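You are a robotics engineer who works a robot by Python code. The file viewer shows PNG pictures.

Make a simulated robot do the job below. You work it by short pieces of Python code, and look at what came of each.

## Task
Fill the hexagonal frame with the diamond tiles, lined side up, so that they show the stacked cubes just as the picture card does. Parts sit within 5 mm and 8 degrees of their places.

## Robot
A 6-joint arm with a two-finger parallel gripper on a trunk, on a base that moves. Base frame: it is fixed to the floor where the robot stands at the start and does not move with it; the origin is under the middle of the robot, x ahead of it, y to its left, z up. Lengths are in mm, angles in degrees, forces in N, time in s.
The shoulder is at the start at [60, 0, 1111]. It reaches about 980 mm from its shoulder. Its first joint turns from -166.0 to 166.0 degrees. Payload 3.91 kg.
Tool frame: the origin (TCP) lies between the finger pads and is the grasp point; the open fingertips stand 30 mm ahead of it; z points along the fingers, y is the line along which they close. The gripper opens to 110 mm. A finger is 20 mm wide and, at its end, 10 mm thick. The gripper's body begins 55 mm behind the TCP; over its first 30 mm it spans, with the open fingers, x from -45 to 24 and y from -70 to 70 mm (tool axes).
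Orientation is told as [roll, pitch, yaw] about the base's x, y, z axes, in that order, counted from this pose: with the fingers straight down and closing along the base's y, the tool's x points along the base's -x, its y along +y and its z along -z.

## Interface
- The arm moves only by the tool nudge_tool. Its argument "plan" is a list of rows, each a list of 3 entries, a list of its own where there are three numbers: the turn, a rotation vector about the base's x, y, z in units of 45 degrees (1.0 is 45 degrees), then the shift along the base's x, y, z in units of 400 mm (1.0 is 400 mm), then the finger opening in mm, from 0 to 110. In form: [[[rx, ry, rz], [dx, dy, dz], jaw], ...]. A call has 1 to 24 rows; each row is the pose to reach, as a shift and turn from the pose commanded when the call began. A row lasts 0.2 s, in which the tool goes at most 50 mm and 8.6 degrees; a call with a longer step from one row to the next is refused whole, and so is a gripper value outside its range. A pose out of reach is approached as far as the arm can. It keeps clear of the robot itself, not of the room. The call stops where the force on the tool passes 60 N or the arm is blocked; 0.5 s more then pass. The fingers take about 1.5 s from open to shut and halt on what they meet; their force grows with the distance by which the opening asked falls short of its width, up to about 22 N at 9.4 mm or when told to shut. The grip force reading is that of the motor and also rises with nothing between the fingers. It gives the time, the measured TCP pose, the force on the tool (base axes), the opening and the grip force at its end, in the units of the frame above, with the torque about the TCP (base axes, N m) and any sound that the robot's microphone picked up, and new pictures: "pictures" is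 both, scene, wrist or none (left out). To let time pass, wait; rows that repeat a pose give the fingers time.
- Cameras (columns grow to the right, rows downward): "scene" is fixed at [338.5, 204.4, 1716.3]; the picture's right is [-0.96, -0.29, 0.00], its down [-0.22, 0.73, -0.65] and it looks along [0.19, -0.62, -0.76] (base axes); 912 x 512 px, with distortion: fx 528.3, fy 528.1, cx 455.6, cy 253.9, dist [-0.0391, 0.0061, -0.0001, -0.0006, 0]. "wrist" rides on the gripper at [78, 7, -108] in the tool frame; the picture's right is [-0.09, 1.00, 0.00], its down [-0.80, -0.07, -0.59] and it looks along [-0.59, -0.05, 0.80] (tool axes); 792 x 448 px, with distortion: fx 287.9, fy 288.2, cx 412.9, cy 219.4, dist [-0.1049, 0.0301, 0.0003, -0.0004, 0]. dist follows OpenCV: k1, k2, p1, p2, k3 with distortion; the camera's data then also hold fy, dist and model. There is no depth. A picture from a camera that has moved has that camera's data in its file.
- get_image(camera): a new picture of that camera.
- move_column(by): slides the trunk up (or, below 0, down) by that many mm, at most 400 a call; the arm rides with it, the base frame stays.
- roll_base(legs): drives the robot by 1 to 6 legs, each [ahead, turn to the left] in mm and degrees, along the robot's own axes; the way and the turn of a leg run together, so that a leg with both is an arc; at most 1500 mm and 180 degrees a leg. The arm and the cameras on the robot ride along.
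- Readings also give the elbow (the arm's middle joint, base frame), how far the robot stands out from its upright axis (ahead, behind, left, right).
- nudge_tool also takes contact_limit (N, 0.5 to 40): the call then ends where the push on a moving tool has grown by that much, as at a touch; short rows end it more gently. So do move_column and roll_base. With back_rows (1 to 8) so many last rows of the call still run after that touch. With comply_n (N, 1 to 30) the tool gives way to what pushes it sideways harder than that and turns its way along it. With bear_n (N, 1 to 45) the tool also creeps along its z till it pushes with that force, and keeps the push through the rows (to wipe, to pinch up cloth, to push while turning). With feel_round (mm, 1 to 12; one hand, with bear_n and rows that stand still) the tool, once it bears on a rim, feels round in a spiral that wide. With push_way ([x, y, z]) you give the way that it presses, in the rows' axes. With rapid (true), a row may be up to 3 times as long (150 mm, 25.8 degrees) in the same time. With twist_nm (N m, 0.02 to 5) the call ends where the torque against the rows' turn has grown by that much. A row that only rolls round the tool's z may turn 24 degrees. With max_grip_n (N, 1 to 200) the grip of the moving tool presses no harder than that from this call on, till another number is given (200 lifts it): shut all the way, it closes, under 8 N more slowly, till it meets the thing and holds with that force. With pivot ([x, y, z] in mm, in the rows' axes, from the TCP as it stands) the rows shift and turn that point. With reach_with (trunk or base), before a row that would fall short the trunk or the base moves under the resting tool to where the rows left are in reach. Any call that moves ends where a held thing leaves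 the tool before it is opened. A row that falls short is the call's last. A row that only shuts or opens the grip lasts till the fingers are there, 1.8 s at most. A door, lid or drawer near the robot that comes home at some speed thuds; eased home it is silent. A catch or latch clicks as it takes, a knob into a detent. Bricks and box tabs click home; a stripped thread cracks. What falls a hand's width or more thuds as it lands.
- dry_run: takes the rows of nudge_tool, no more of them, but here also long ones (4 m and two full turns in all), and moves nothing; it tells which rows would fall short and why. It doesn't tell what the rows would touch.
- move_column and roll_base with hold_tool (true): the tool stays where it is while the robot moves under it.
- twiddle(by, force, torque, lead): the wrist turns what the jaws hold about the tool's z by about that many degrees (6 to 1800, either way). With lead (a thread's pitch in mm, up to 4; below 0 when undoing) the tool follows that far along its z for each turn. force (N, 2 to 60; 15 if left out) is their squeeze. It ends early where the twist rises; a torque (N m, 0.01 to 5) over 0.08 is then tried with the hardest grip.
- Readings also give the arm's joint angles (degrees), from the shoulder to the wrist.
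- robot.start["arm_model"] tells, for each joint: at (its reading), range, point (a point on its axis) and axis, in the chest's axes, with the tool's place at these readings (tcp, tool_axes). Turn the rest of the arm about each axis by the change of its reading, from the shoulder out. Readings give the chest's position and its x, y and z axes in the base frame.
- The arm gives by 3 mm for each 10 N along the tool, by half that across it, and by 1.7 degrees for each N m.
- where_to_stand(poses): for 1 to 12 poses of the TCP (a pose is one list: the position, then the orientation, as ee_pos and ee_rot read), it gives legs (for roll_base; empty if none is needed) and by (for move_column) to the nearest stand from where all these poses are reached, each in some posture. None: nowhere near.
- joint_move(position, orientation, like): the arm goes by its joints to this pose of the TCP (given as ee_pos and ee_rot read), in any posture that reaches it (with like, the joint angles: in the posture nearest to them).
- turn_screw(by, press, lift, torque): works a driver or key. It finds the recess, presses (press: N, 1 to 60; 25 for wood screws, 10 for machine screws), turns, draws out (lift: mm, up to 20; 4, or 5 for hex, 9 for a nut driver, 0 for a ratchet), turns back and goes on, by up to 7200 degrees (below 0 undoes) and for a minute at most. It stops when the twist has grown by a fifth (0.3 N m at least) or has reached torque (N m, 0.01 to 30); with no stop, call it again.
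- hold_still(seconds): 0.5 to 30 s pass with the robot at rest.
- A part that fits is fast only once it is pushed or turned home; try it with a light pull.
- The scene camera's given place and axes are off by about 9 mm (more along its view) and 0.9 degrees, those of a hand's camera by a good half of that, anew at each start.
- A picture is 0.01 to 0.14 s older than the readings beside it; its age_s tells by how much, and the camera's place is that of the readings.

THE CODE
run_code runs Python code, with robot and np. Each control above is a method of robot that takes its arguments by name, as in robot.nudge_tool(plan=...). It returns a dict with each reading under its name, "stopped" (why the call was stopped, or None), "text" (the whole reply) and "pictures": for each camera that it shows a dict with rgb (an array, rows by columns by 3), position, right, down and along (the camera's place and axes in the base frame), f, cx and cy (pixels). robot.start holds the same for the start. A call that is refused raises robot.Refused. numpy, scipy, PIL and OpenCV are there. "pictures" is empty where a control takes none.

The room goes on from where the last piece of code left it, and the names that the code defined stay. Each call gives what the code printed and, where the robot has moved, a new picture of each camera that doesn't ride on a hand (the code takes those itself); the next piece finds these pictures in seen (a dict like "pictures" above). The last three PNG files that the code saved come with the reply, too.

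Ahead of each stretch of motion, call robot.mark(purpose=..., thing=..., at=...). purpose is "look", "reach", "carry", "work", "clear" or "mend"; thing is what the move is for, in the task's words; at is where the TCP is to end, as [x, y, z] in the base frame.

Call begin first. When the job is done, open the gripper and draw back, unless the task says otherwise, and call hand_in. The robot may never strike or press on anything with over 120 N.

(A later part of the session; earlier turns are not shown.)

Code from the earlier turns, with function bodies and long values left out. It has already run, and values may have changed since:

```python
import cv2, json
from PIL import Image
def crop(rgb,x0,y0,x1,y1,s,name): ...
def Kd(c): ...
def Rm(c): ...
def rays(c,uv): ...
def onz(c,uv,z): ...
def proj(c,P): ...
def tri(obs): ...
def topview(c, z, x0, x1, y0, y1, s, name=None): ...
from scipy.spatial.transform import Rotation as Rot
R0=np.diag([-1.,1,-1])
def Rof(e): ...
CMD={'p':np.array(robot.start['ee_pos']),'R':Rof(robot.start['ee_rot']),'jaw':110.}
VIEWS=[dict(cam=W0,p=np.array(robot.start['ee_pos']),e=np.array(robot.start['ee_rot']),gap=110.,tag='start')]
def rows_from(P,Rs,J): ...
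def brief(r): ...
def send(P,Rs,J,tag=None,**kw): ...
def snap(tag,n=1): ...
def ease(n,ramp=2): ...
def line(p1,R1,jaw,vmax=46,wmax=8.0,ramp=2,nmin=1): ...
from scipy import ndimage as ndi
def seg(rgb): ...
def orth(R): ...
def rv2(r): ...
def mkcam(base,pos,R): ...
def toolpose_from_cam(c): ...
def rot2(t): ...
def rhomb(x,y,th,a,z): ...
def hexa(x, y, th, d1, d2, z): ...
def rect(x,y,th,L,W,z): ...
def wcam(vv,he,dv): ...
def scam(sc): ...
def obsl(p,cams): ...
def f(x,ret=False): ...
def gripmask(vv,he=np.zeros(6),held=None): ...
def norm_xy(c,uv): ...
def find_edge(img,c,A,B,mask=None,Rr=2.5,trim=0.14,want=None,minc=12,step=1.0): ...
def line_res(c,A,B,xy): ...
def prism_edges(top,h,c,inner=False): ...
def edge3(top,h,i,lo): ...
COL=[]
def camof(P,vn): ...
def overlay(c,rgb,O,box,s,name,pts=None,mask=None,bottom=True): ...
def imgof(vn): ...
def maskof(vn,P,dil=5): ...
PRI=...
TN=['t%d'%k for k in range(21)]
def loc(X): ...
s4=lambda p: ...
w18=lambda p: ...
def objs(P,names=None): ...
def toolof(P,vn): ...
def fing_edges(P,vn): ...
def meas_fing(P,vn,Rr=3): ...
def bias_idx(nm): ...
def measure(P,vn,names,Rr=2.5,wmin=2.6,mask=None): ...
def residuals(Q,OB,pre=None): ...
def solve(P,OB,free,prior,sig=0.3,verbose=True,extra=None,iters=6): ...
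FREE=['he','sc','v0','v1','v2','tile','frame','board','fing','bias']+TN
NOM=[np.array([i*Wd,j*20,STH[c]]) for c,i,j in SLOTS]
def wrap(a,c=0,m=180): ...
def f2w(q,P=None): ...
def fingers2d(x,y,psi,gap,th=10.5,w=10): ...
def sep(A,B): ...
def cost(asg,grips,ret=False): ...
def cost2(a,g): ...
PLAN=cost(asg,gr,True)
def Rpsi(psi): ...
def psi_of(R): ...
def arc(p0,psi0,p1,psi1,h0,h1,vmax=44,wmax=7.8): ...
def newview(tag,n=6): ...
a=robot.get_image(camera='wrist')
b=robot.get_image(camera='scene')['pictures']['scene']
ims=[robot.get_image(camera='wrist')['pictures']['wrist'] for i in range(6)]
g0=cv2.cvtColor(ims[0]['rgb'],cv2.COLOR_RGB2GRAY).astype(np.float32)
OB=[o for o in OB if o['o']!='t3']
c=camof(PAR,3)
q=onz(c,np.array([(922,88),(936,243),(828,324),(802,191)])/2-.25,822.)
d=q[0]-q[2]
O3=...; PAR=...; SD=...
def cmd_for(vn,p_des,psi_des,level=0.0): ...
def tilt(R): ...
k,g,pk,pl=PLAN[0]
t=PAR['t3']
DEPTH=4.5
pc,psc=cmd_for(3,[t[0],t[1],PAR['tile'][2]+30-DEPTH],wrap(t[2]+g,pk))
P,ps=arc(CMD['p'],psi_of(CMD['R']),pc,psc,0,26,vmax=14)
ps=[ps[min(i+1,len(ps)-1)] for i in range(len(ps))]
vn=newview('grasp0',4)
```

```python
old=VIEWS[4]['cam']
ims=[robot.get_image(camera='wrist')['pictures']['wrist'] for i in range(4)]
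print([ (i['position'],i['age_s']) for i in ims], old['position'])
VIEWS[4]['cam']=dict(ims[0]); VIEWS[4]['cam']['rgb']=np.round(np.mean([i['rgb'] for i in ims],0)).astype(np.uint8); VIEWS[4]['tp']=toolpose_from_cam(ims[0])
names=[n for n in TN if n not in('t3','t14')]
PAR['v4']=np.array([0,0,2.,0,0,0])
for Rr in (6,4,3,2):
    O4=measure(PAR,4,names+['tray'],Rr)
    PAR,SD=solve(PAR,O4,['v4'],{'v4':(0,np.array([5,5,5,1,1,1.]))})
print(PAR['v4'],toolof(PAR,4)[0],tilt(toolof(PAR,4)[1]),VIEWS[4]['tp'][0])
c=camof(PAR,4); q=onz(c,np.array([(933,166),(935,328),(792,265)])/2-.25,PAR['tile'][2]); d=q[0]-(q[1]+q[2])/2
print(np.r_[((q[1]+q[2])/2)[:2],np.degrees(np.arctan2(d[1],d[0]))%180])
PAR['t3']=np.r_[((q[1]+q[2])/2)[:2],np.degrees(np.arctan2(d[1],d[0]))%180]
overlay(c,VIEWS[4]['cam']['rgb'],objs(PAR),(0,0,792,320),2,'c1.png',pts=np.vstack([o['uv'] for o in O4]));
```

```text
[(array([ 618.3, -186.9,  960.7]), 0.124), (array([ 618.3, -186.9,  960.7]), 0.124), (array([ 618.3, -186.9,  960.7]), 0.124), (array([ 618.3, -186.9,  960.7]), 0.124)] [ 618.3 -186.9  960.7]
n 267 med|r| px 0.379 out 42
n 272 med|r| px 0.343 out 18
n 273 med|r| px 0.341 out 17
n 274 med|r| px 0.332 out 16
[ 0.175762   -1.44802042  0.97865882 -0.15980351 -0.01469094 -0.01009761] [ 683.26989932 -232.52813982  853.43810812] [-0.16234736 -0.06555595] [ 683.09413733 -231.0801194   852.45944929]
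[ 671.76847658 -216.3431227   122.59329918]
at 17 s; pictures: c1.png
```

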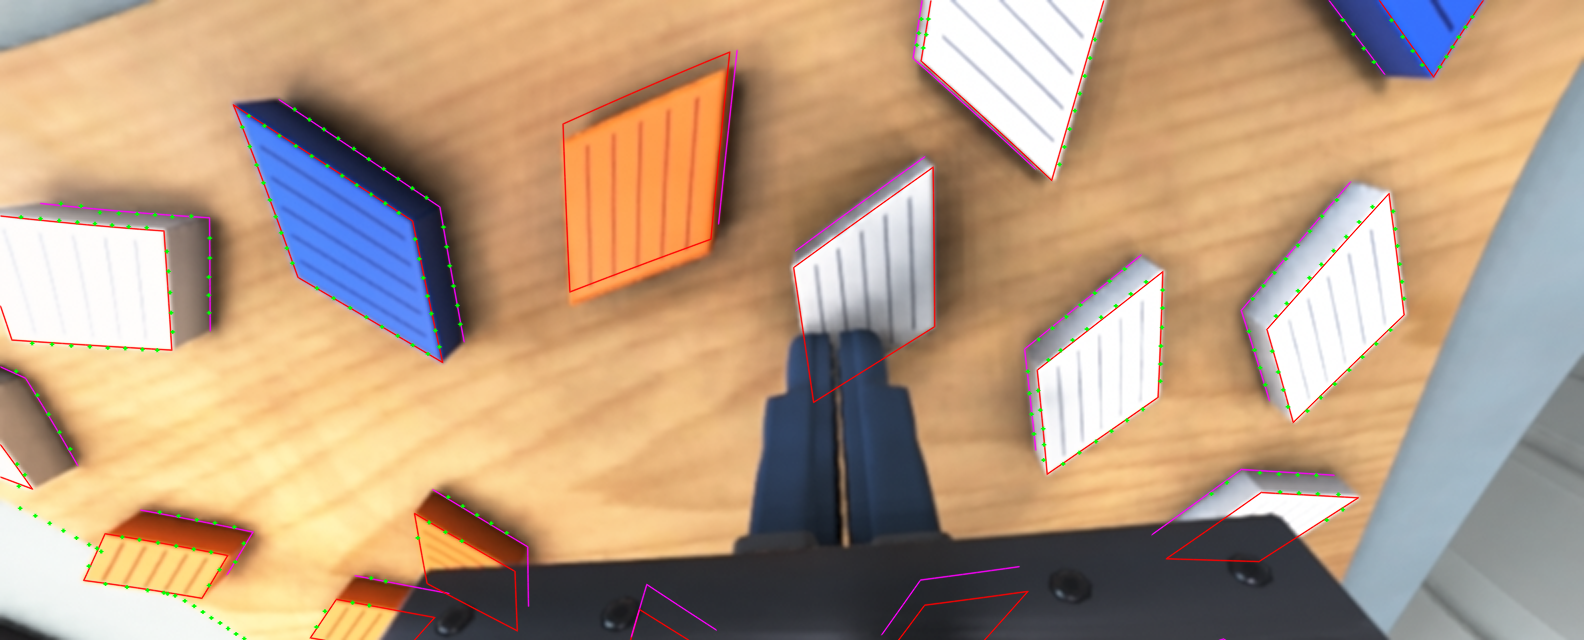

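```python
def refit_obj(vn,nm,Rs=(9,6,4,2.5)):
    global PAR
    for Rr in Rs:
        ob=measure(PAR,vn,[nm],Rr)
        if len(ob)>=2: PAR,_=solve(PAR,ob,[nm],{nm:(PAR[nm].copy(),np.array([3,3,4.]))},verbose=False)
refit_obj(4,'t14'); refit_obj(4,'t4',(4,2.5)); refit_obj(4,'t3',(3,2)); PRI['t3']=(PAR['t3'].copy(),np.array([5,5,8.]))
no3=[n for n in TN if n!='t3']
for it in range(2):
    OB=measure(PAR,'S',no3+['fi','fo','tray','board'],2,2.2)+measure(PAR,2,no3+['fi','fo','tray','board'],2)+measure(PAR,1,no3+['fi','fo','tray','board'],2)+measure(PAR,0,['fi','fo','tray','board'],2)+meas_fing(PAR,0,2)+meas_fing(PAR,1,2)+meas_fing(PAR,2,2)
    OB+=measure(PAR,3,no3+['tray'],2.5)+meas_fing(PAR,3,2)+measure(PAR,4,TN+['tray'],2.5)
    PAR,SD=solve(PAR,OB,FREE+['tray','v3','v4'],PRI)
for k in ['he','sc','v0','v1','v2','v3','v4','tile','frame','tray','board','fing','bias','t3']: print(k,PAR[k].round(2),SD[k].round(2))
r,pre=residuals(PAR,OB)
for k,o in enumerate(OB):
    if o['v']==4: print(o['o'],COL[int(o['o'][1:])] if o['o'][1:].isdigit() else '',o['i'],o['lo'],round(o['wd'],1),r[pre['idx']==k].round(1))
print(toolof(PAR,4)[0])
```

```text
n 1477 med|r| px 0.146 out 56
n 1473 med|r| px 0.144 out 51
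he [-2.83 -5.09  4.84 -0.43 -0.38 -0.24] [0.22 0.18 0.47 0.05 0.06 0.07]
sc [13.08 -2.25 -7.44 -1.4  -0.17 -0.06] [1.79 1.59 1.98 0.08 0.08 0.09]
v0 [ 1.61  0.52  0.01  0.01 -0.01  0.05] [1.65 1.82 0.69 0.1  0.1  0.22]
v1 [ 0.49  0.08  0.01 -0.01  0.04  0.12] [0.77 0.65 0.47 0.06 0.07 0.07]
v2 [-0.85  0.37  0.22  0.12  0.01  0.06] [0.48 0.48 0.43 0.05 0.06 0.05]
v3 [-0.18  1.48 -0.69 -0.07 -0.05  0.04] [0.39 0.4  0.39 0.05 0.06 0.05]
v4 [ 0.27 -0.82  0.55 -0.15  0.04 -0.02] [0.39 0.41 0.4  0.05 0.06 0.05]
tile [ 38.81  12.03 822.47] [0.09 0.06 0.72]
frame [ 478.62 -744.51 -110.54  103.86   86.59   13.38  818.29    5.81] [0.79 1.13 0.1  0.3  0.24 0.18 0.84 0.91]
tray [ 728.69 -314.37 -107.67  494.69  376.51] [1.44 0.61 0.1  1.   2.71]
board [ -2.02  -0.53 280.64 278.59] [1.12 0.44 1.45 1.06]
fing [ 9.65  0.72 29.93] [0.08 0.09 0.3 ]
bias [ 0.81  0.32  0.01  0.37 -0.59] [0.04 0.04 0.04 0.07 0.14]
t3 [ 671.81 -216.13  122.87] [0.45 0.41 0.21]
t1 w 1 0 0 [0.5]
t1 w 2 0 27.4 [-0.  -0.1]
t1 w 2 1 27.4 [0.6 0.3 0.2 0.3]
t1 w 3 1 22.4 [1.1]
t2 w 0 0 8.3 [ 0.2 -0.1  0.   0.1 -0.  -0.1  0.  -0.3]
t2 w 0 1 8.3 [ 0.1 -0.8 -0.5 -0.9 -1.4 -1.7  0.8  1.1]
t2 w 2 0 0 [ 0.2 -0.   0.1  0.   0.  -0.3 -0.2 -0.3]
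t2 w 3 0 21.4 [ 0.2  0.1  0.2  0.1 -0. ]
t2 w 3 1 21.4 [-0.7 -0.9 -0.6 -0.   0. ]
t3 w 0 0 6.3 [-0.1 -0.2  0.  -0.1 -0.4 -0.1  0.1  0.1]
t3 w 0 1 6.3 [ 0.2  0.1  0.1  0.3  0.2  0.2  0.1 -0.3]
t3 w 1 0 0 [-1. -1.]
t3 w 2 0 0 [-0.4 -0.6]
t3 w 3 0 0 [-0.1 -0.1  0.1  0.1 -0.1 -0.1 -0.1 -0.1]
t4 w 0 0 4.5 [-0.4 -0.4 -0.2]
t4 w 0 1 4.5 [-0.5 -0.3 -0.2]
t4 w 2 0 0 [ 0.1 -0.1 -0.  -0.  -0.  -0.   0.  -0.2 -0.1]
t5 w 0 0 12.7 [ 0.1  0.  -0.   0.1 -0.2 -0.1 -0.5 -0.4]
t5 w 0 1 12.7 [-0.6 -0.5 -0.5 -0.6 -0.7 -0.8 -0.9]
t5 w 1 0 4.8 [-0.4 -0.5 -1.1 -0.7  0.3]
t5 w 1 1 4.8 [-0.5 -0.  -0.   0.1 -0. ]
t5 w 2 0 0 [-0.5 -0.5 -0.3 -0.1 -0.1 -0.1]
t5 w 3 0 0 [ 0.1 -0.2 -0.4 -0.1 -0.2 -0.4]
t6 w 0 0 16.9 [0.6 0.4 0.2 0.3 0.3 0.3 0.3 0.3 0.1]
t6 w 0 1 16.9 [-1.1 -0.8 -0.9 -0.9 -0.7 -0.7 -0.7 -0.8]
t6 w 1 0 9.1 [-0.1 -0.1  0.   0. ]
t6 w 1 1 9.1 [-0.4 -0.2 -0.2 -0.1]
t6 w 2 0 0 [ 0.  -0.   0.1  0.1  0.1  0.1  0.1]
t6 w 3 0 0 [-0.1 -0.  -0.   0.   0.1  0.2]
t7 w 0 0 10.8 [ 0.3  0.1 -0.1 -0. ]
t7 w 0 1 10.8 [-0.7 -1.  -1.3 -1.1]
t7 w 1 1 14.6 [-1. -1.]
t7 w 3 0 0 [-0.1 -0.1]
t10 o 0 0 13.2 [-0.3 -0.4]
t10 o 0 1 13.2 [0.3 0.6]
t10 o 1 0 0 [0.5 0. ]
t10 o 2 0 0 [-0. -0.]
t11 o 0 0 14.1 [-0.2 -0.3 -0.4 -0.4 -0.4 -0.6]
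t11 o 0 1 14.1 [0.7 0.9 0.6 0.8 0.9]
t11 o 1 0 0 [0.2 0.1]
t11 o 2 0 0 [-0.  -0.   0.1  0.2  2.3]
t11 o 3 0 4.7 [-0.5  0. ]
t11 o 3 1 4.7 [ 0.6 -1. ]
t12 o 0 0 0 [0.1]
t12 o 3 0 14.3 [-0.2 -0.4 -0.3]
t12 o 3 1 14.3 [0.8 0.9 0.8 1. ]
t14 o 0 0 0.0 [ 0.2  0.1  0.1  0.2  0.1  0.2  0.2 -0.1  0.2]
t14 o 1 0 0 [-0.   0.1 -0.1 -0.  -0.1  0.   0.2  0.2]
t14 o 2 0 0 [ 0.2 -0.1  0.1 -0.1  0.  -0.   0.1]
t14 o 3 0 3.4 [ 0.4  0.4 -0.4 -0.3 -0.2  0.   0.1 -0.2 -0. ]
t14 o 3 1 3.4 [0.2 0.3 0.5 0.3 0.5 0.7]
t19 b 0 0 0 [-0.4 -0.3 -0.1 -0.1 -0.4  0.   0.1  0.2  0. ]
t19 b 1 0 0 [-0.3 -0.1 -0.1 -0.2 -0.1 -0.2  0.1 -0.1]
t19 b 2 0 13.7 [ 0.2  0.  -0.1 -0.3 -0.4 -0.4 -0.5]
t19 b 2 1 13.7 [-0.1  0.2  0.   0.   0.2  0.3]
t19 b 3 0 13.8 [-0.3 -0.1 -0.1 -0.2 -0.1 -0.1 -0.3 -0.4 -0.4 -0.5 -0.3]
t19 b 3 1 13.8 [0.3 0.2 0.3 0.4 0.3 0.5 0.4 0.2 0.4 0.4]
t20 b 1 0 20.2 [-0.1  0.2  0.1  0.3]
t20 b 1 1 20.2 [-0.3 -0.2 -0.2 -0.1]
t20 b 2 0 0 [ 0.   0.   0.1 -0.1  0.   0.1]
tray  0 0 0 [-0.5 -0.5 -0.6 -0.4 -0.3 -0.4  3.3  0.8 -0.4 -0.4 -0.7 -0.2 -0.3 -0.3
 -0.  -0.1 -0.2 -0.  -0.3 -0.1 -0.1 -0.3  0.  -0.2  0.3 -0.1 -0.1]
[ 683.36674565 -231.9040331   853.00829414]
at 17 s; pictures: none, as the robot has not moved
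```

```python
GAM=[2.2]
def find_edge(img,c,A,B,mask=None,Rr=2.5,trim=0.14,want=None,minc=12,step=1.0,chunk=9):
    A=np.array(A,float);B=np.array(B,float)
    da,db=(A-c['position'])@c['along'],(B-c['position'])@c['along']
    if max(da,db)<45: return None
    if da<40: A=A+(B-A)*(40-da)/(db-da)
    elif db<40: B=B+(A-B)*(40-db)/(da-db)
    # sample evenly in the picture
    a_,b_=(np.array([A,B])-c['position'])@Rm(c).T; na,nb=a_[:2]/a_[2],b_[:2]/b_[2]
    L=np.linalg.norm(na-nb)*c['f']
    if L<5 or L>9000: return None
    tr=min(trim,5/L) if L>35 else max(trim,2.2/L)
    n=max(3,int(L*(1-2*tr)/step)); t=np.linspace(tr,1-tr,n); N=na+(nb-na)*t[:,None]
    keep=(N**2).sum(1)<3.6
    if keep.sum()<5: return None
    N=N[keep]; uv=proj(c,c['position']+np.c_[N,np.ones(len(N))]@Rm(c)*100)
    tg=np.gradient(uv,axis=0); tg/=np.linalg.norm(tg,axis=1,keepdims=True); nr=np.c_[tg[:,1],-tg[:,0]]
    ok=(uv[:,0]>Rr+3)&(uv[:,0]<img.shape[1]-Rr-4)&(uv[:,1]>Rr+3)&(uv[:,1]<img.shape[0]-Rr-4)
    if mask is not None:
        ii=np.clip(np.round(uv).astype(int),0,[img.shape[1]-1,img.shape[0]-1]); ok&=mask[ii[:,1],ii[:,0]]==0
    if ok.sum()<5: return None
    idx=np.nonzero(ok)[0]; out=[]; o=np.arange(-Rr-2,Rr+2.01,0.25)
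    for run in np.split(idx,np.nonzero(np.diff(idx)>1)[0]+1):
        if len(run)<4: continue
        for ch in np.array_split(run,max(1,int(round(len(run)/chunk)))):
            XY=uv[ch][:,None,:]+nr[ch][:,None,:]*o[None,:,None]
            pr=np.clip(cv2.remap(img,XY[...,0].astype(np.float32),XY[...,1].astype(np.float32),cv2.INTER_CUBIC).mean(0),0,None)
            d=ndi.gaussian_filter1d(pr,1.5,axis=0,order=1)*4
            g=np.linalg.norm(d,axis=1) if want is None else np.maximum(d@want,0)
            pk=[i for i in range(8,len(o)-8) if g[i]>=g[i-1] and g[i]>g[i+1] and g[i]>minc]
            if not pk: continue
            i=max(pk,key=lambda i:g[i]*np.exp(-o[i]**2/(2*(0.6*Rr)**2))); gi=g[i]
            lin=(pr/255)**GAM[0]; dl=ndi.gaussian_filter1d(lin,2.0,axis=0,order=1)
            g=np.maximum(dl@(d[i]/np.linalg.norm(d[i])),0)
            while 1<i<len(o)-2 and max(g[i-1],g[i+1])>g[i]: i+=1 if g[i+1]>g[i-1] else -1
            if not 2<i<len(o)-3: continue
            de=(g[i-1]-g[i+1])/(2*(g[i-1]-2*g[i]+g[i+1])-1e-12); off=o[i]+0.25*de
            m=ch[len(ch)//2]; out.append(np.r_[uv[m]+nr[m]*off,gi,len(ch)])
    return np.array(out) if out else None
def allobs():
    OB=measure(PAR,'S',no3+['fi','fo','tray','board'],2,2.2)+measure(PAR,2,no3+['fi','fo','tray','board'],2)+measure(PAR,1,no3+['fi','fo','tray','board'],2)+measure(PAR,0,['fi','fo','tray','board'],2)+meas_fing(PAR,0,2)+meas_fing(PAR,1,2)+meas_fing(PAR,2,2)
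    return OB+measure(PAR,3,no3+['tray'],2.5)+meas_fing(PAR,3,2)+measure(PAR,4,TN+['tray'],2.5)
for gm in (1,1.6,2.2,3,4):
    GAM[0]=gm; ob=allobs(); Q,_=solve(PAR,ob,FREE+['tray','v3','v4'],PRI)
    r,pre=residuals(Q,ob); m=np.array([o['v'] in(3,4) for o in ob])[pre['idx']]
    print(gm,'near',np.median(np.abs(r[m])).round(3),*[f"{k} {Q[k].round(2)}" for k in('he','tile','frame','fing','bias')],toolof(Q,4)[0].round(2))
# edge profiles
img=imgof(4)
for y,x0 in [(160,500),(170,458),(100,275),(120,125)]: print(np.round(img[y,x0:x0+22]).astype(int).T)
```

```text
n 1623 med|r| px 0.155 out 57
1 near 0.197 he [-2.68 -5.1   4.74 -0.42 -0.4  -0.27] tile [ 38.81  12.09 822.45] frame [ 478.61 -744.58 -110.52  103.92   86.61   13.36  818.77    6.19] fing [ 9.69  0.75 29.93] bias [ 0.86  0.34  0.02  0.37 -0.29] [ 683.34 -231.9   853.  ]
n 1623 med|r| px 0.154 out 114
1.6 near 0.2 he [-2.91 -5.09  4.92 -0.41 -0.39 -0.25] tile [ 38.68  12.27 822.37] frame [ 478.59 -744.33 -110.55  103.92   86.65   13.12  818.84    6.09] fing [ 9.71  0.57 29.93] bias [ 0.85  0.34  0.03  0.21 -0.27] [ 683.35 -231.89  853.04]
n 1623 med|r| px 0.163 out 158
2.2 near 0.212 he [-3.05 -5.09  5.03 -0.4  -0.38 -0.24] tile [ 38.58  12.33 822.31] frame [ 478.58 -744.16 -110.56  103.94   86.7    12.92  818.89    5.99] fing [ 9.73  0.44 29.93] bias [ 0.85  0.35  0.02  0.08 -0.25] [ 683.35 -231.87  853.07]
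n 1623 med|r| px 0.175 out 182
3 near 0.205 he [-3.14 -5.14  5.04 -0.41 -0.37 -0.25] tile [ 38.51  11.83 822.22] frame [ 478.65 -744.42 -110.55  104.07   86.85   12.72  818.51    5.54] fing [ 9.79  0.34 29.93] bias [ 0.83  0.34 -0.03 -0.05 -0.36] [ 683.33 -231.8   853.08]
n 1623 med|r| px 0.193 out 241
4 near 0.215 he [-3.19 -5.19  4.97 -0.41 -0.35 -0.28] tile [ 38.44  11.36 822.18] frame [ 478.73 -744.6  -110.54  104.19   86.98   12.52  818.3     5.11] fing [ 9.86  0.26 29.93] bias [ 0.8   0.34 -0.07 -0.17 -0.46] [ 683.31 -231.74  853.04]
[[189 190 191 193 193 195 196 199 199 198 198 196 195 194 191 189 186 182
  178 174 172 168]
 [144 144 145 146 147 148 150 151 152 152 150 150 149 149 146 145 142 140
  137 135 133 131]
 [ 95  95  97  98  99 101 103 106 106 106 106 106 106 105 104 103 102 101
   98  97  96  94]]
[[127 131 136 138 138 140 142 144 148 153 158 160 162 164 164 166 170 174
  179 183 188 192]
 [102 102 105 106 105 106 108 109 111 115 118 120 121 123 122 123 126 130
  134 138 142 145]
 [ 78  76  76  77  76  76  78  78  79  81  83  84  84  86  84  85  88  89
   93  96  98 101]]
[[195 195 194 194 193 194 204 230 250 254 255 255 255 255 255 255 255 254
  245 237 250 255]
 [147 147 147 146 144 140 138 150 160 164 164 165 165 166 166 165 164 155
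  136 126 143 158]
 [110 110 109 108 106 100  92  91  88  83  82  84  85  86  86  86  88  88
   77  70  82  87]]
[[214 214 214 213 213 212 210 209 207 204 203 202 200 198 193 184 170 142
  114  90  83  82]
 [163 164 165 163 164 162 160 158 157 155 153 152 150 149 147 147 150 150
  147 140 137 136]
 [114 116 116 115 115 114 113 112 111 110 108 108 107 107 112 131 168 205
  233 244 248 248]]
at 17 s; pictures: none, as the robot has not moved
```

```python
GAM[0]=1; OB=allobs(); PAR,SD=solve(PAR,OB,FREE+['tray','v3','v4'],PRI)
t=PAR['t3']; DEPTH=4.5; print(t,PAR['tile'])
pc,psc=cmd_for(3,[t[0],t[1],PAR['tile'][2]+30-DEPTH],wrap(t[2]+30,-30))
p0=CMD['p'].copy(); ps0=psi_of(CMD['R'])
fr=[(0,8),(0,14),(.15,17),(.5,18),(.85,17),(1,13),(1,7),(1,2.5),(1,0)]
P=[np.r_[(p0+(pc-p0)*a)[:2],pc[2]+h] for a,h in fr]; ps=[ps0+(psc-ps0)*a for a,h in fr]
robot.mark(purpose='mend',thing='white diamond tile',at=pc.tolist())
r=send(P,[Rpsi(a) for a in ps],[0]+[48]*8,tag='regrasp0')
def fitview(vn,names,free=(),Rs=(5,3,2),verbose=False,mask=None):
    global PAR
    key='v%d'%vn
    for j,Rr in enumerate(Rs):
        ob=measure(PAR,vn,names,Rr,mask=mask); fr=[key]+(list(free) if j>0 else [])
        pr={key:(0,np.array([1.5,1.5,1.5,.15,.15,.2]))}; pr.update({k:(PAR[k].copy(),np.array([1,1,1.5])) for k in free})
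        PAR,sd=solve(PAR,ob,fr,pr,verbose=verbose and j==len(Rs)-1)
    return ob,sd
def report(vn):
    pa,Ra=toolof(PAR,vn); pc_,Rc=VIEWS[vn]['cmd']
    print('view',vn,VIEWS[vn]['tag'],'true-cmd',(pa-pc_).round(2),'dpsi',round(wrap(psi_of(Ra)-psi_of(Rc)),2),'tilt',tilt(Ra).round(2),'| true-camdata',PAR['v%d'%vn].round(2))
def intool(vn,X): pa,Ra=toolof(PAR,vn); return Ra.T@(np.array(X)-pa)
vn=newview('open0',4); ob,sd=fitview(vn,TN+['tray'],['t3'],verbose=True); report(3); report(vn)
print('tile in tool',intool(vn,[*PAR['t3'][:2],PAR['tile'][2]]).round(2),wrap(PAR['t3'][2]+30-psi_of(toolof(PAR,vn)[1])))
overlay(camof(PAR,vn),VIEWS[vn]['cam']['rgb'],objs(PAR),(0,0,792,320),2,'c1.png',pts=np.vstack([o['uv'] for o in ob]));
```

```text
n 1623 med|r| px 0.155 out 57
[ 671.74162692 -216.13046337  122.8628323 ] [ 38.81067756  12.08993184 822.45319961]
t 19.5 pos [674.0, -217.4, 847.2] rot [-0.1, 0.1, -27.4] F [-0.3, -0.2, 0.2] gap 47.9 gf 0.1 stop None | err [2.2 0.6 0. ]
   > joints allow a turn about the tool's z of: [140.0, -190.0]
n 394 med|r| px 0.296 out 51
view 3 hover0 true-cmd [-0.08  1.91  0.76] dpsi 0.21 tilt [-0.02 -0.18] | true-camdata [-0.16  1.5  -0.67 -0.06 -0.06  0.04]
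view 5 open0 true-cmd [-0.16  1.35  1.74] dpsi -0.12 tilt [-0.2   0.11] | true-camdata [-0.79  0.13  1.34 -0.05  0.   -0.03]
tile in tool [ 0.46  0.67 26.47] -0.14429336368408485
at 20 s; pictures: scene, c1.png
```

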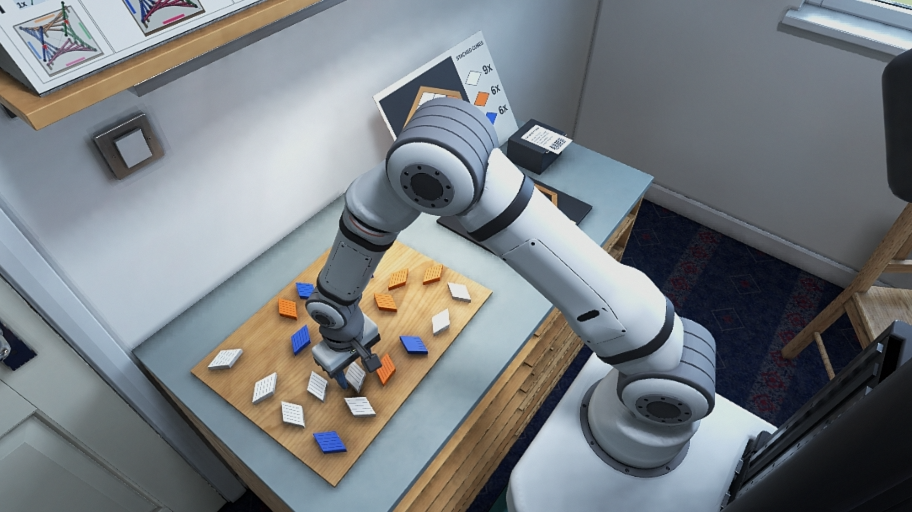

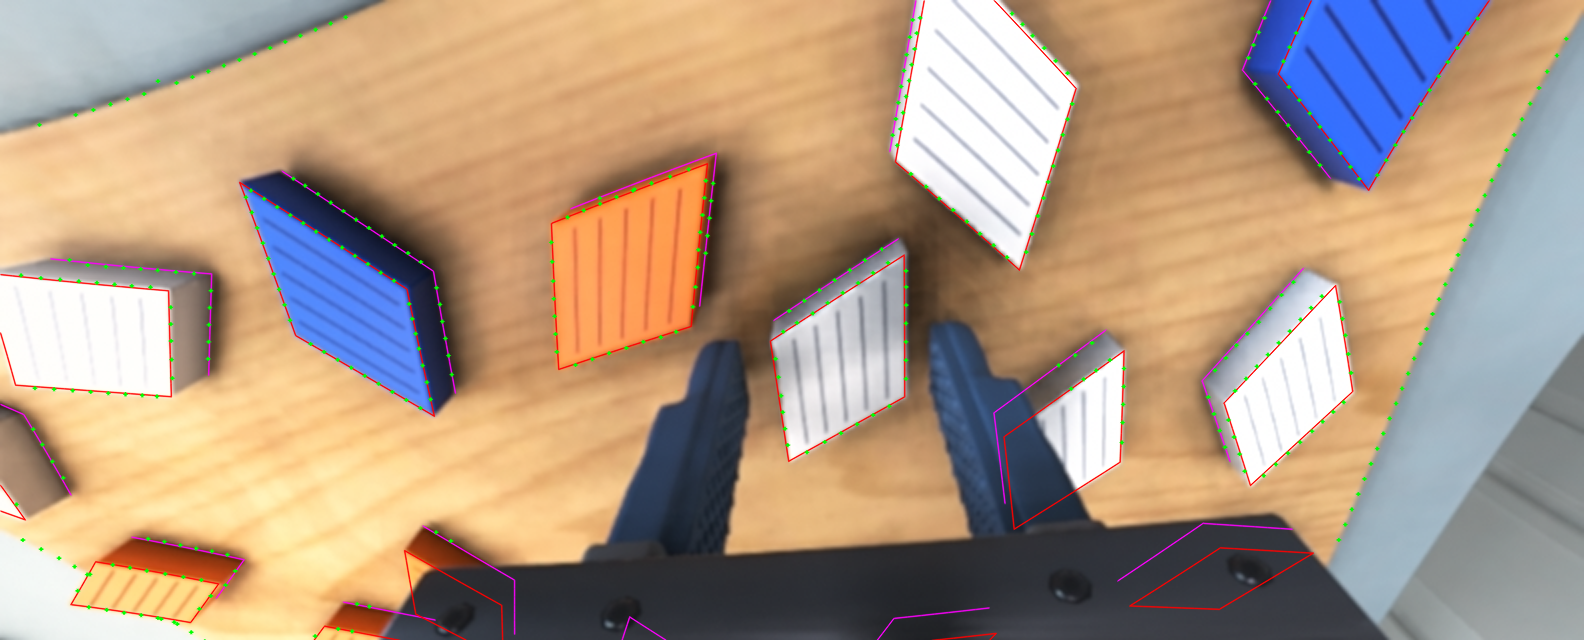

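```python
r=send([CMD['p']],[CMD['R']],[0],tag='close0',max_grip_n=10)
vn=newview('closed0',4); PAR['v%d'%vn]=np.r_[toolof(PAR,vn-1)[0]-VIEWS[vn]['tp'][0],0,0,0]
ob,sd=fitview(vn,TN+['tray'],['t3'],verbose=True); report(vn)
print('tile in tool',intool(vn,[*PAR['t3'][:2],PAR['tile'][2]]).round(2),wrap(PAR['t3'][2]+30-psi_of(toolof(PAR,vn)[1])))
overlay(camof(PAR,vn),VIEWS[vn]['cam']['rgb'],objs(PAR),(320,100,520,280),6,'c1.png',pts=np.vstack([o['uv'] for o in ob]));
```

```text
t 20.9 pos [673.7, -217.6, 847.5] rot [0.1, -0.3, -27.4] F [0.5, -0.4, 0.2] gap 33.5 gf 8.8 stop None | err [1.9 0.4 0.3]
   > mean force: [-0.07, -0.23, 0.17]
   > joints allow a turn about the tool's z of: [140.0, -190.0]
n 393 med|r| px 0.333 out 53
view 6 closed0 true-cmd [-0.49  1.4   0.94] dpsi -0.12 tilt [-0.14 -0.08] | true-camdata [-0.23  0.55 -0.64 -0.11  0.21  0.05]
tile in tool [ 0.44 -0.61 25.68] -0.6605034045213642
at 21 s; pictures: scene, c1.png
```

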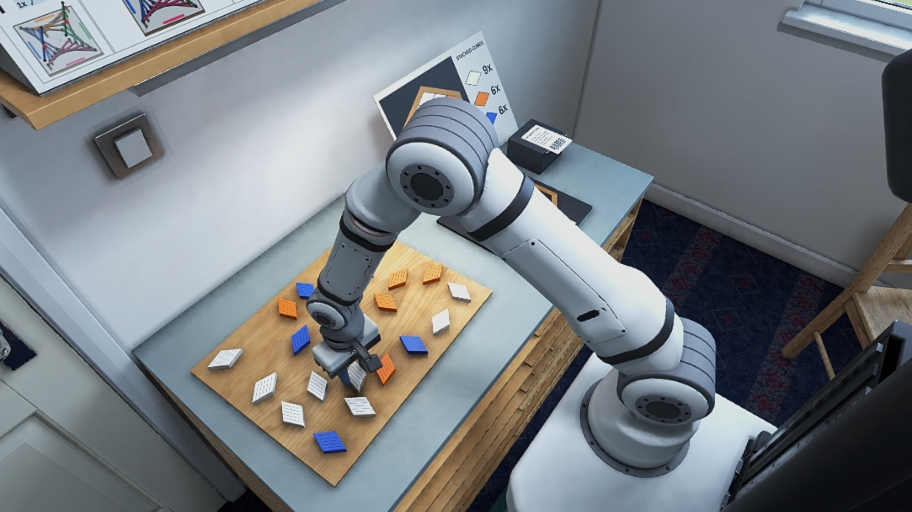

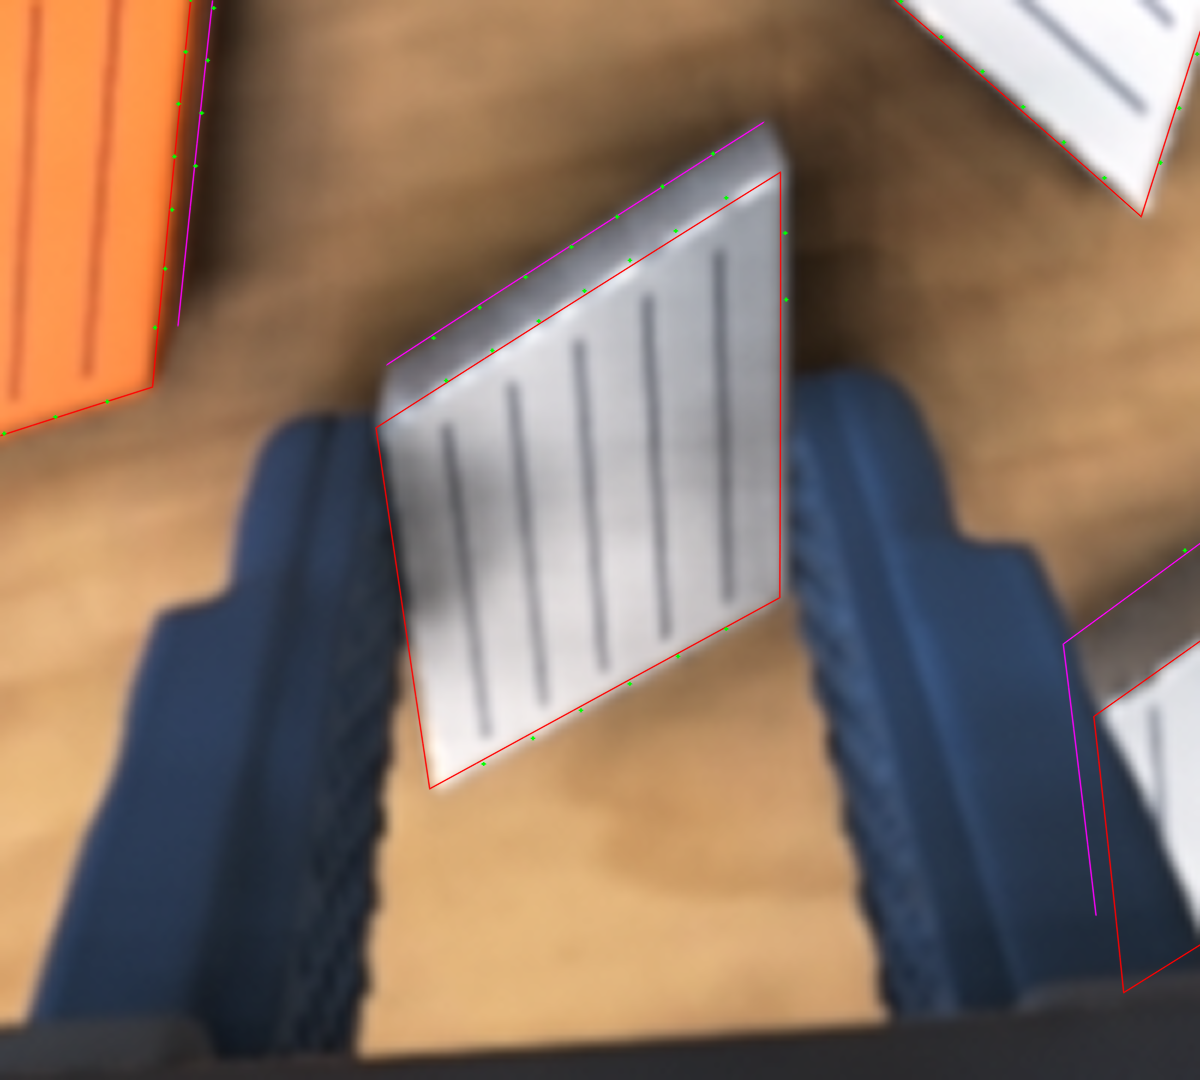

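```python
PAR['lin']=np.array([1/6.]); PRI['lin']=(np.array([1/6.]),np.array([.02]))
HELD={}   # view -> name of held tile ; pose in tool: x,y,z(top),yaw,pitch,roll
def held_top(P,nm,vn):
    q=P[nm]; a=P['tile'][0]; pa,Ra=toolof(P,vn)
    R4=rhomb(0,0,q[3],a,0)@(Rot.from_euler('xy',[q[5],q[4]],degrees=True).as_matrix()).T   # in upright hand axes (tool axes times R0)
    return (R4@R0.T+q[:3])@Ra.T+pa
def tline(top,j,fr):
    s=.5+(j-2)*fr; A=top[1]+(top[0]-top[1])*s; B=top[2]+(top[3]-top[2])*s
    return A+(B-A)*.1,A+(B-A)*.9
def find_ridge(img,c,A,B,mask,Rr,chunk=12):
    n3=(np.array([A,B])-c['position'])@Rm(c).T
    if n3[:,2].min()<30 or ((n3[:,0]**2+n3[:,1]**2)/n3[:,2]**2).max()>3.6: return None
    L=np.linalg.norm(np.diff(proj(c,[A,B]),axis=0))
    if L<12: return None
    uv=proj(c,A+(B-A)*np.linspace(.06,.94,int(L*.88))[:,None]); tg=np.gradient(uv,axis=0); tg/=np.linalg.norm(tg,axis=1,keepdims=True); nr=np.c_[tg[:,1],-tg[:,0]]
    ok=(uv[:,0]>6)&(uv[:,0]<img.shape[1]-7)&(uv[:,1]>6)&(uv[:,1]<img.shape[0]-7)
    if mask is not None:
        ii=np.clip(np.round(uv).astype(int),0,[img.shape[1]-1,img.shape[0]-1]); ok&=mask[ii[:,1],ii[:,0]]==0
    idx=np.nonzero(ok)[0]; out=[]; o=np.arange(-Rr-3,Rr+3.01,0.25)
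    if len(idx)<6: return None
    for run in np.split(idx,np.nonzero(np.diff(idx)>1)[0]+1):
        if len(run)<6: continue
        for ch in np.array_split(run,max(1,int(round(len(run)/chunk)))):
            XY=uv[ch][:,None,:]+nr[ch][:,None,:]*o[None,:,None]
            pr=cv2.remap(img,XY[...,0].astype(np.float32),XY[...,1].astype(np.float32),cv2.INTER_CUBIC).mean(0).mean(1).astype(float)
            g=ndi.gaussian_filter1d(pr-pr.mean(),3.5,order=2,mode='nearest')*16
            i=12+np.argmax(g[12:-12])
            if g[i]<1.5 or g[i]<max(g[i-1],g[i+1]): continue
            de=(g[i-1]-g[i+1])/(2*(g[i-1]-2*g[i]+g[i+1])-1e-12); m=ch[len(ch)//2]
            out.append(np.r_[uv[m]+nr[m]*(o[i]+.25*de),g[i],len(ch)])
    return np.array(out) if out else None
def objsv(P,names,vn):
    n1=[n for n in names if n[0]!='h']; O=objs(P,n1) if n1 else {}
    for n in names:
        if n[0]=='h': O[n]=(held_top(P,n,vn),P['tile'][1],False)
    return O
def silh(c,top,h):
    n3=(top-c['position'])@Rm(c).T
    if n3[:,2].min()<20 or ((n3[:,0]**2+n3[:,1]**2)/n3[:,2]**2).min()>3.6 or ((n3[:,0]**2+n3[:,1]**2)/n3[:,2]**2).max()>8: return None
    return cv2.convexHull(np.round(proj(c,np.vstack([top,top-[0,0,h]]))).astype(np.int32))
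def measure(P,vn,names,Rr=2.5,wmin=2.6,mask=None):
    c=camof(P,vn); O=objsv(P,names,vn); img=imgof(vn); ob=[]
    if mask is None: mask=maskof(vn,P,4)
    hm=None; pm=None
    if vn!='S':
        hm=mask.copy(); hs=[n for n in names if n[0]=='h']
        if hs:
            m=np.zeros_like(mask); cv2.fillConvexPoly(m,silh(c,*O[hs[0]][:2]),1); mask=mask|cv2.dilate(m,np.ones((9,9),np.uint8))
            hm=cv2.dilate(gripmask(VIEWS[vn],P['he']),np.ones((5,5),np.uint8))
        m=np.zeros_like(mask)
        for n in names:
            if n[0]=='p':
                s_=silh(c,*O[n][:2])
                if s_ is not None: cv2.fillConvexPoly(m,s_,1)
        pm=mask|cv2.dilate(m,np.ones((9,9),np.uint8))
    for nm in names:
        top,h,inner=O[nm]; fr=nm in('fi','fo','tray','board')
        if not fr and (top.mean(0)-c['position'])@c['along']<30: continue
        mk=hm if nm[0]=='h' else (pm if (fr and pm is not None) else mask)
        for i,lo,wd in prism_edges(top,h,c,inner):
            if fr and lo: continue
            if nm in('tray','board') and wd>0.3: continue
            if not fr and ((lo and wd<wmin) or 0.6<wd<wmin): continue
            A,B=edge3(top,h,i,lo); m2=mk; w=0.5 if nm in('tray','board') else (0.3 if lo else 1)
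            if nm[0]=='p':
                if lo: continue
                d=B-A; out=(A+B)/2+np.array([d[1],-d[0],0])/np.linalg.norm(d)*6
                if any(n[0]=='p' and n!=nm and cv2.pointPolygonTest(O[n][0][:,:2].astype(np.float32),(float(out[0]),float(out[1])),False)>0 for n in names): continue
            e=find_edge(img,c,A,B,m2,Rr=Rr if (wd<0.6 or fr) else min(Rr,max(1.5,wd*0.6)),minc=7,chunk=16 if nm in('tray','board') else 9)
            if e is not None: ob.append(dict(v=vn,o=nm,i=i,lo=lo,uv=e[:,:2],xy=norm_xy(c,e[:,:2]),g=e[:,2],wd=wd,w=w))
        if not fr and vn!='S':
            q=proj(c,np.array([tline(top,j,P['lin'][0]) for j in (1,2)]).reshape(-1,3)); d=q[1]-q[0]; sp=abs(np.cross(d/np.linalg.norm(d),q[2]-q[0]))
            if sp>5 and Rr<=sp*.5:
                for j in range(5):
                    e=find_ridge(img,c,*tline(top,j,P['lin'][0]),mk,min(Rr,sp*.35))
                    if e is not None: ob.append(dict(v=vn,o=nm,i=j,lo=2,uv=e[:,:2],xy=norm_xy(c,e[:,:2]),g=e[:,2],wd=0,w=1.2))
    return ob
def residuals(Q,OB,pre=None):
    if pre is None:
        pre=dict(vs=sorted(set(o['v'] for o in OB),key=str),names=sorted(n for n in set(o['o'] for o in OB)-{'F'} if n[0]!='h'),idx=np.concatenate([[k]*len(o['xy']) for k,o in enumerate(OB)]),xy=np.vstack([o['xy'] for o in OB]),
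                 w=np.array([o.get('w',1) for o in OB]),bi=np.array([bias_idx(o['o']) for o in OB]),bs=np.array([0 if (o['lo'] or o['o']=='F' or o['v']=='S') else (-1 if o['o']=='fi' else 1) for o in OB]))
        pre['vi']=np.array([pre['vs'].index(o['v']) for o in OB]); pre['fv']=set(o['v'] for o in OB if o['o']=='F'); pre['hv']=set((o['o'],o['v']) for o in OB if o['o'][0]=='h')
    O=objs(Q,pre['names']) if pre['names'] else {}; C=[camof(Q,v) for v in pre['vs']]; FE={v:fing_edges(Q,v) for v in pre['fv']}; HT={k:held_top(Q,*k) for k in pre['hv']}
    AB=np.empty((len(OB),2,3)); lf=Q['lin'][0]
    for k,o in enumerate(OB):
        if o['o']=='F': AB[k]=FE[o['v']][o['i']]; continue
        top,h=(HT[o['o'],o['v']],Q['tile'][1]) if o['o'][0]=='h' else O[o['o']][:2]; i=o['i']
        if o['lo']==2: s=.5+(i-2)*lf; AB[k,0]=top[1]+(top[0]-top[1])*s; AB[k,1]=top[2]+(top[3]-top[2])*s; continue
        AB[k,0]=top[i]; AB[k,1]=top[(i+1)%len(top)]
        if o['lo']: AB[k,:,2]-=h
    pos=np.array([c['position'] for c in C])[pre['vi']]; R=np.array([Rm(c) for c in C])[pre['vi']]; ff=np.array([c['f'] for c in C])[pre['vi']]
    l=np.einsum('kij,kj->ki',R,np.cross(AB[:,0]-pos,AB[:,1]-pos)); l/=np.hypot(l[:,0],l[:,1])[:,None]; l*=ff[:,None]
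    j=pre['idx']; r=(pre['xy']*l[j,:2]).sum(1)+l[j,2]
    return r-(Q['bias'][pre['bi']]*pre['bs'])[j],pre
import warnings; warnings.filterwarnings('ignore')
for it in range(3):
    OB=allobs(); OB=[o for o in OB if not(o['v']==4 and o['o']=='t3')]
    OB+=measure(PAR,5,TN+['tray'],2.5)+meas_fing(PAR,5,2)+measure(PAR,6,no3+['tray'],2.5)
    PAR,SD=solve(PAR,OB,FREE+['tray','v3','v4','v5','v6','lin'],PRI)
for k in ['he','sc','tile','frame','tray','fing','bias','lin']: print(k,PAR[k].round(3),SD[k].round(2))
for vn in (3,4,5,6): report(vn)
r,pre=residuals(PAR,OB)
for lo in (0,1,2):
    m=np.array([o['lo']==lo and o['v'] in(3,4,5,6) for o in OB])[pre['idx']]; print(lo,m.sum(),np.median(np.abs(r[m])).round(3))
for k,o in enumerate(OB):
    if o['v']==5 and o['lo']==2: print(o['o'],o['i'],r[pre['idx']==k].round(1),end='; ')
PAR['h3']=np.array([0.4,0,intool(6,[*PAR['t3'][:2],PAR['tile'][2]])[2],-30,0,0])
for Rr in (3,2):
    ob=measure(PAR,6,['h3'],Rr); PAR,sd=solve(PAR,ob,['h3'],{'h3':(PAR['h3'].copy(),np.array([2,2,.01,2,.01,.01]))})
print(PAR['h3'].round(2),sd['h3'].round(2))
Q,sd=solve(PAR,ob,['h3'],{'h3':(PAR['h3'].copy(),np.array([2,2,2,2,2,2]))}); print(Q['h3'].round(2),sd['h3'].round(2))
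overlay(camof(PAR,6),VIEWS[6]['cam']['rgb'],objsv(PAR,['h3'],6),(320,100,520,280),6,'c1.png',pts=np.vstack([o['uv'] for o in ob]));
```

```text
n 2710 med|r| px 0.154 out 171
n 2736 med|r| px 0.149 out 168
n 2737 med|r| px 0.15 out 178
he [-2.881 -4.998  4.593 -0.388 -0.309 -0.239] [0.2  0.16 0.46 0.04 0.05 0.07]
sc [14.079 -1.499 -6.993 -1.424 -0.112 -0.08 ] [1.75 1.49 1.99 0.08 0.09 0.09]
tile [ 38.721  12.437 822.487] [0.08 0.06 0.63]
frame [ 478.451 -744.786 -110.538  104.033   86.667   13.379  818.58     6.548] [0.75 1.07 0.09 0.28 0.22 0.17 0.75 1.19]
tray [ 728.893 -314.902 -107.618  493.35   375.995] [0.47 0.37 0.09 0.91 0.82]
fing [ 9.693  0.743 29.937] [0.08 0.08 0.3 ]
bias [ 0.687  0.342  0.033  0.367 -0.198] [0.03 0.03 0.04 0.07 0.15]
lin [0.171] [0.]
view 3 hover0 true-cmd [0.15 1.63 0.5 ] dpsi 0.19 tilt [ 0.02 -0.15] | true-camdata [ 0.07  1.22 -0.93 -0.02 -0.03  0.02]
view 4 grasp0 true-cmd [-1.05  1.97  5.36] dpsi -0.2 tilt [-0.1  -0.08] | true-camdata [ 0.42 -1.07  0.33 -0.1  -0.03 -0.03]
view 5 open0 true-cmd [0.04 1.22 1.5 ] dpsi -0.13 tilt [-0.18  0.09] | true-camdata [-0.58  0.    1.1  -0.03 -0.02 -0.03]
view 6 closed0 true-cmd [-0.27  1.29  0.7 ] dpsi -0.11 tilt [-0.13 -0.1 ] | true-camdata [-0.01  0.44 -0.88 -0.09  0.19  0.06]
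0 1063 0.199
1 374 0.468
2 535 0.086
t2 0 [0.1 0.2 0.3]; t2 1 [0.1 0.2 0.2]; t2 2 [-0.  -0.   0.1]; t2 3 [-0.1  0.1  0.1]; t2 4 [ 0. -0. -0.]; t3 0 [-0.1  0.   0.1  0.1]; t3 1 [-0.   0.1  0.1  0. ]; t3 2 [ 0.  0. -0. -0.]; t3 3 [-0.1 -0.1 -0.  -0.1]; t3 4 [-0.1  0.   0.  -0. ]; t4 0 [-0.1 -0.1 -0.1 -0.  -0.1]; t4 1 [-0.1 -0.1 -0.1 -0.   0. ]; t4 2 [-0.1 -0.1 -0.   0.   0. ]; t4 3 [-0.1 -0.  -0.   0.   0.   0. ]; t4 4 [0.  0.  0.  0.1 0.1]; t5 3 [-0.1]; t5 4 [-0.2 -0.1 -0. ]; t6 0 [-0.3 -0.1  0. ]; t6 1 [-0.3 -0.1  0.1]; t6 2 [-0.3 -0.1  0. ]; t6 3 [-0.3 -0.1 -0. ]; t6 4 [-0.3 -0.1 -0. ]; t10 0 [-0.1]; t10 1 [-0.1]; t11 0 [0.1]; t11 1 [0.]; t11 2 [-0.]; t11 3 [-0.1]; t11 4 [-0.1]; t14 0 [-0.1 -0.   0.1 -0. ]; t14 1 [-0.1 -0.  -0.  -0. ]; t14 2 [-0.3 -0.1  0.   0.2]; t14 3 [-0.2 -0.1 -0.1  0.1  0.1]; t14 4 [-0.2 -0.2 -0.1 -0.1 -0. ]; t19 0 [0.1 0.2 0.2 0.2 0.2]; t19 1 [0.1 0.1 0.1 0.2 0.2]; t19 2 [0.1 0.1 0.1 0.1 0.2]; t19 3 [0.1 0.1 0.1 0.1 0.1]; t19 4 [0.1 0.1 0.1 0.1 0.1 0.1]; t20 0 [-0.2 -0.2 -0.2 -0.2]; t20 1 [-0.1 -0.1 -0.1 -0.1 -0.1]; t20 2 [ 0. -0. -0.]; t20 3 [0.1]; n 45 med|r| px 0.115 out 0
n 45 med|r| px 0.1 out 0
[  0.87  -0.    25.4  -30.17   0.    -0.  ] [0.06 0.03 0.01 0.13 0.01 0.01]
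n 45 med|r| px 0.07 out 0
[ 5.800e-01 -2.000e-02  2.604e+01 -3.017e+01  3.800e-01 -7.500e-01] [0.25 0.03 0.47 0.18 0.55 0.67]
at 21 s; pictures: c1.png
```

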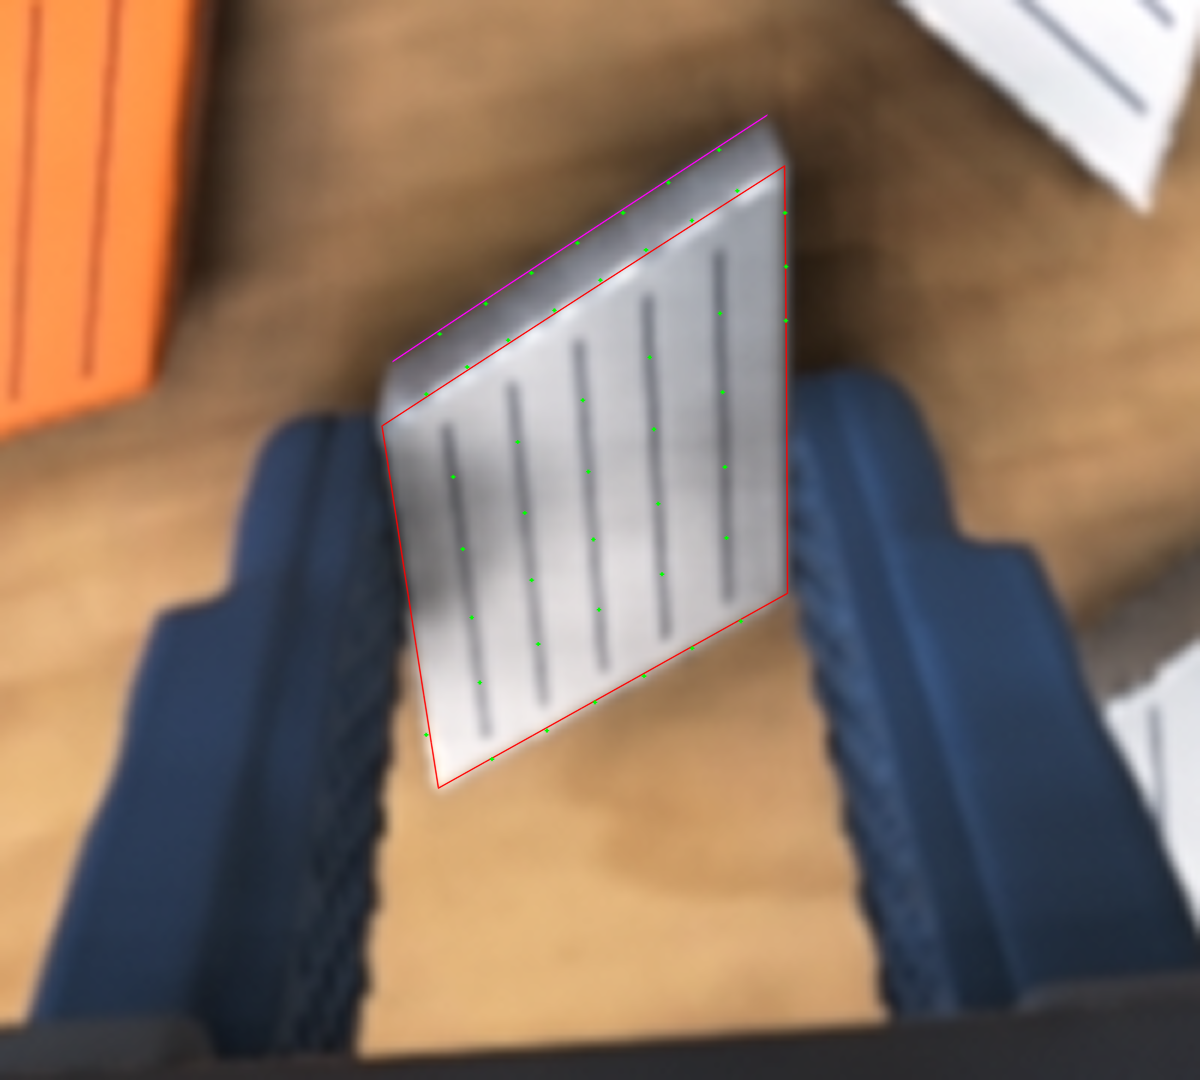

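```python
OFF=dict(p=toolof(PAR,6)[0]-VIEWS[6]['cmd'][0],psi=0.0)
def floorz(): return PAR['frame'][6]-PAR['frame'][7]
def tool_for(hn,q,zbot,psi_near):
    """true tool pose that puts held tile hn at frame pose q with its underside zbot above the floor"""
    h=PAR[hn]; w_=f2w(q); psi=wrap(w_[2]-h[3],psi_near)
    top=np.array([w_[0],w_[1],floorz()+zbot+PAR['tile'][1]])
    return top-Rpsi(psi)@h[:3],psi
def transfer(pc,psc,h0,h1,jaw,tag,pre=None,tail=True,**kw):
    p0=CMD['p'].copy(); ps0=psi_of(CMD['R']); P=[];ps=[];J=[]
    for dz,j in (pre or []): P.append(p0+[0,0,dz]); ps.append(ps0); J.append(j)
    s=P[-1] if P else p0
    end=np.array(pc)+([0,0,1.5] if tail else 0)
    B,a=arc(s,ps0,end,psc,h0,h1); P+=B; ps+=a; J+=[jaw]*len(B)
    if tail: P.append(np.array(pc,float)); ps.append(psc); J.append(jaw)
    Rs=[Rpsi(a) for a in ps]
    assert len(P)<=24,len(P)
    d=robot.dry_run(plan=rows_from(P,Rs,J))['text']
    assert 'every row is in reach' in d,d
    return send(P,Rs,J,tag=tag,**kw)
PAR['tile'][1]=12.1
n=0;k,g,pk,pl=PLAN[0]
pt,pst=tool_for('h3',NOM[0]+[0,-2,0],13,pl)
robot.mark(purpose='carry',thing='white diamond tile',at=tool_for('h3',NOM[0],0,pl)[0].tolist())
r=transfer(pt-OFF['p'],pst,55,45,0,'carry0',pre=[(4,0)])
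vn=newview('carry0',4)
overlay(camof(PAR,vn),VIEWS[vn]['cam']['rgb'],objsv(PAR,['h3','fi','fo'],vn),(0,0,792,320),2,'c1.png');
```

```text
t 25.7 pos [551.8, -772.7, 861.6] rot [0.1, -0.2, -80.1] F [-0.9, 0.1, 0.1] gap 33.5 gf 8.2 stop None | err [-0.1  1.6 -0.2]
   > joints allow a turn about the tool's z of: [150.0, -190.0]
at 26 s; pictures: scene, c1.png
```

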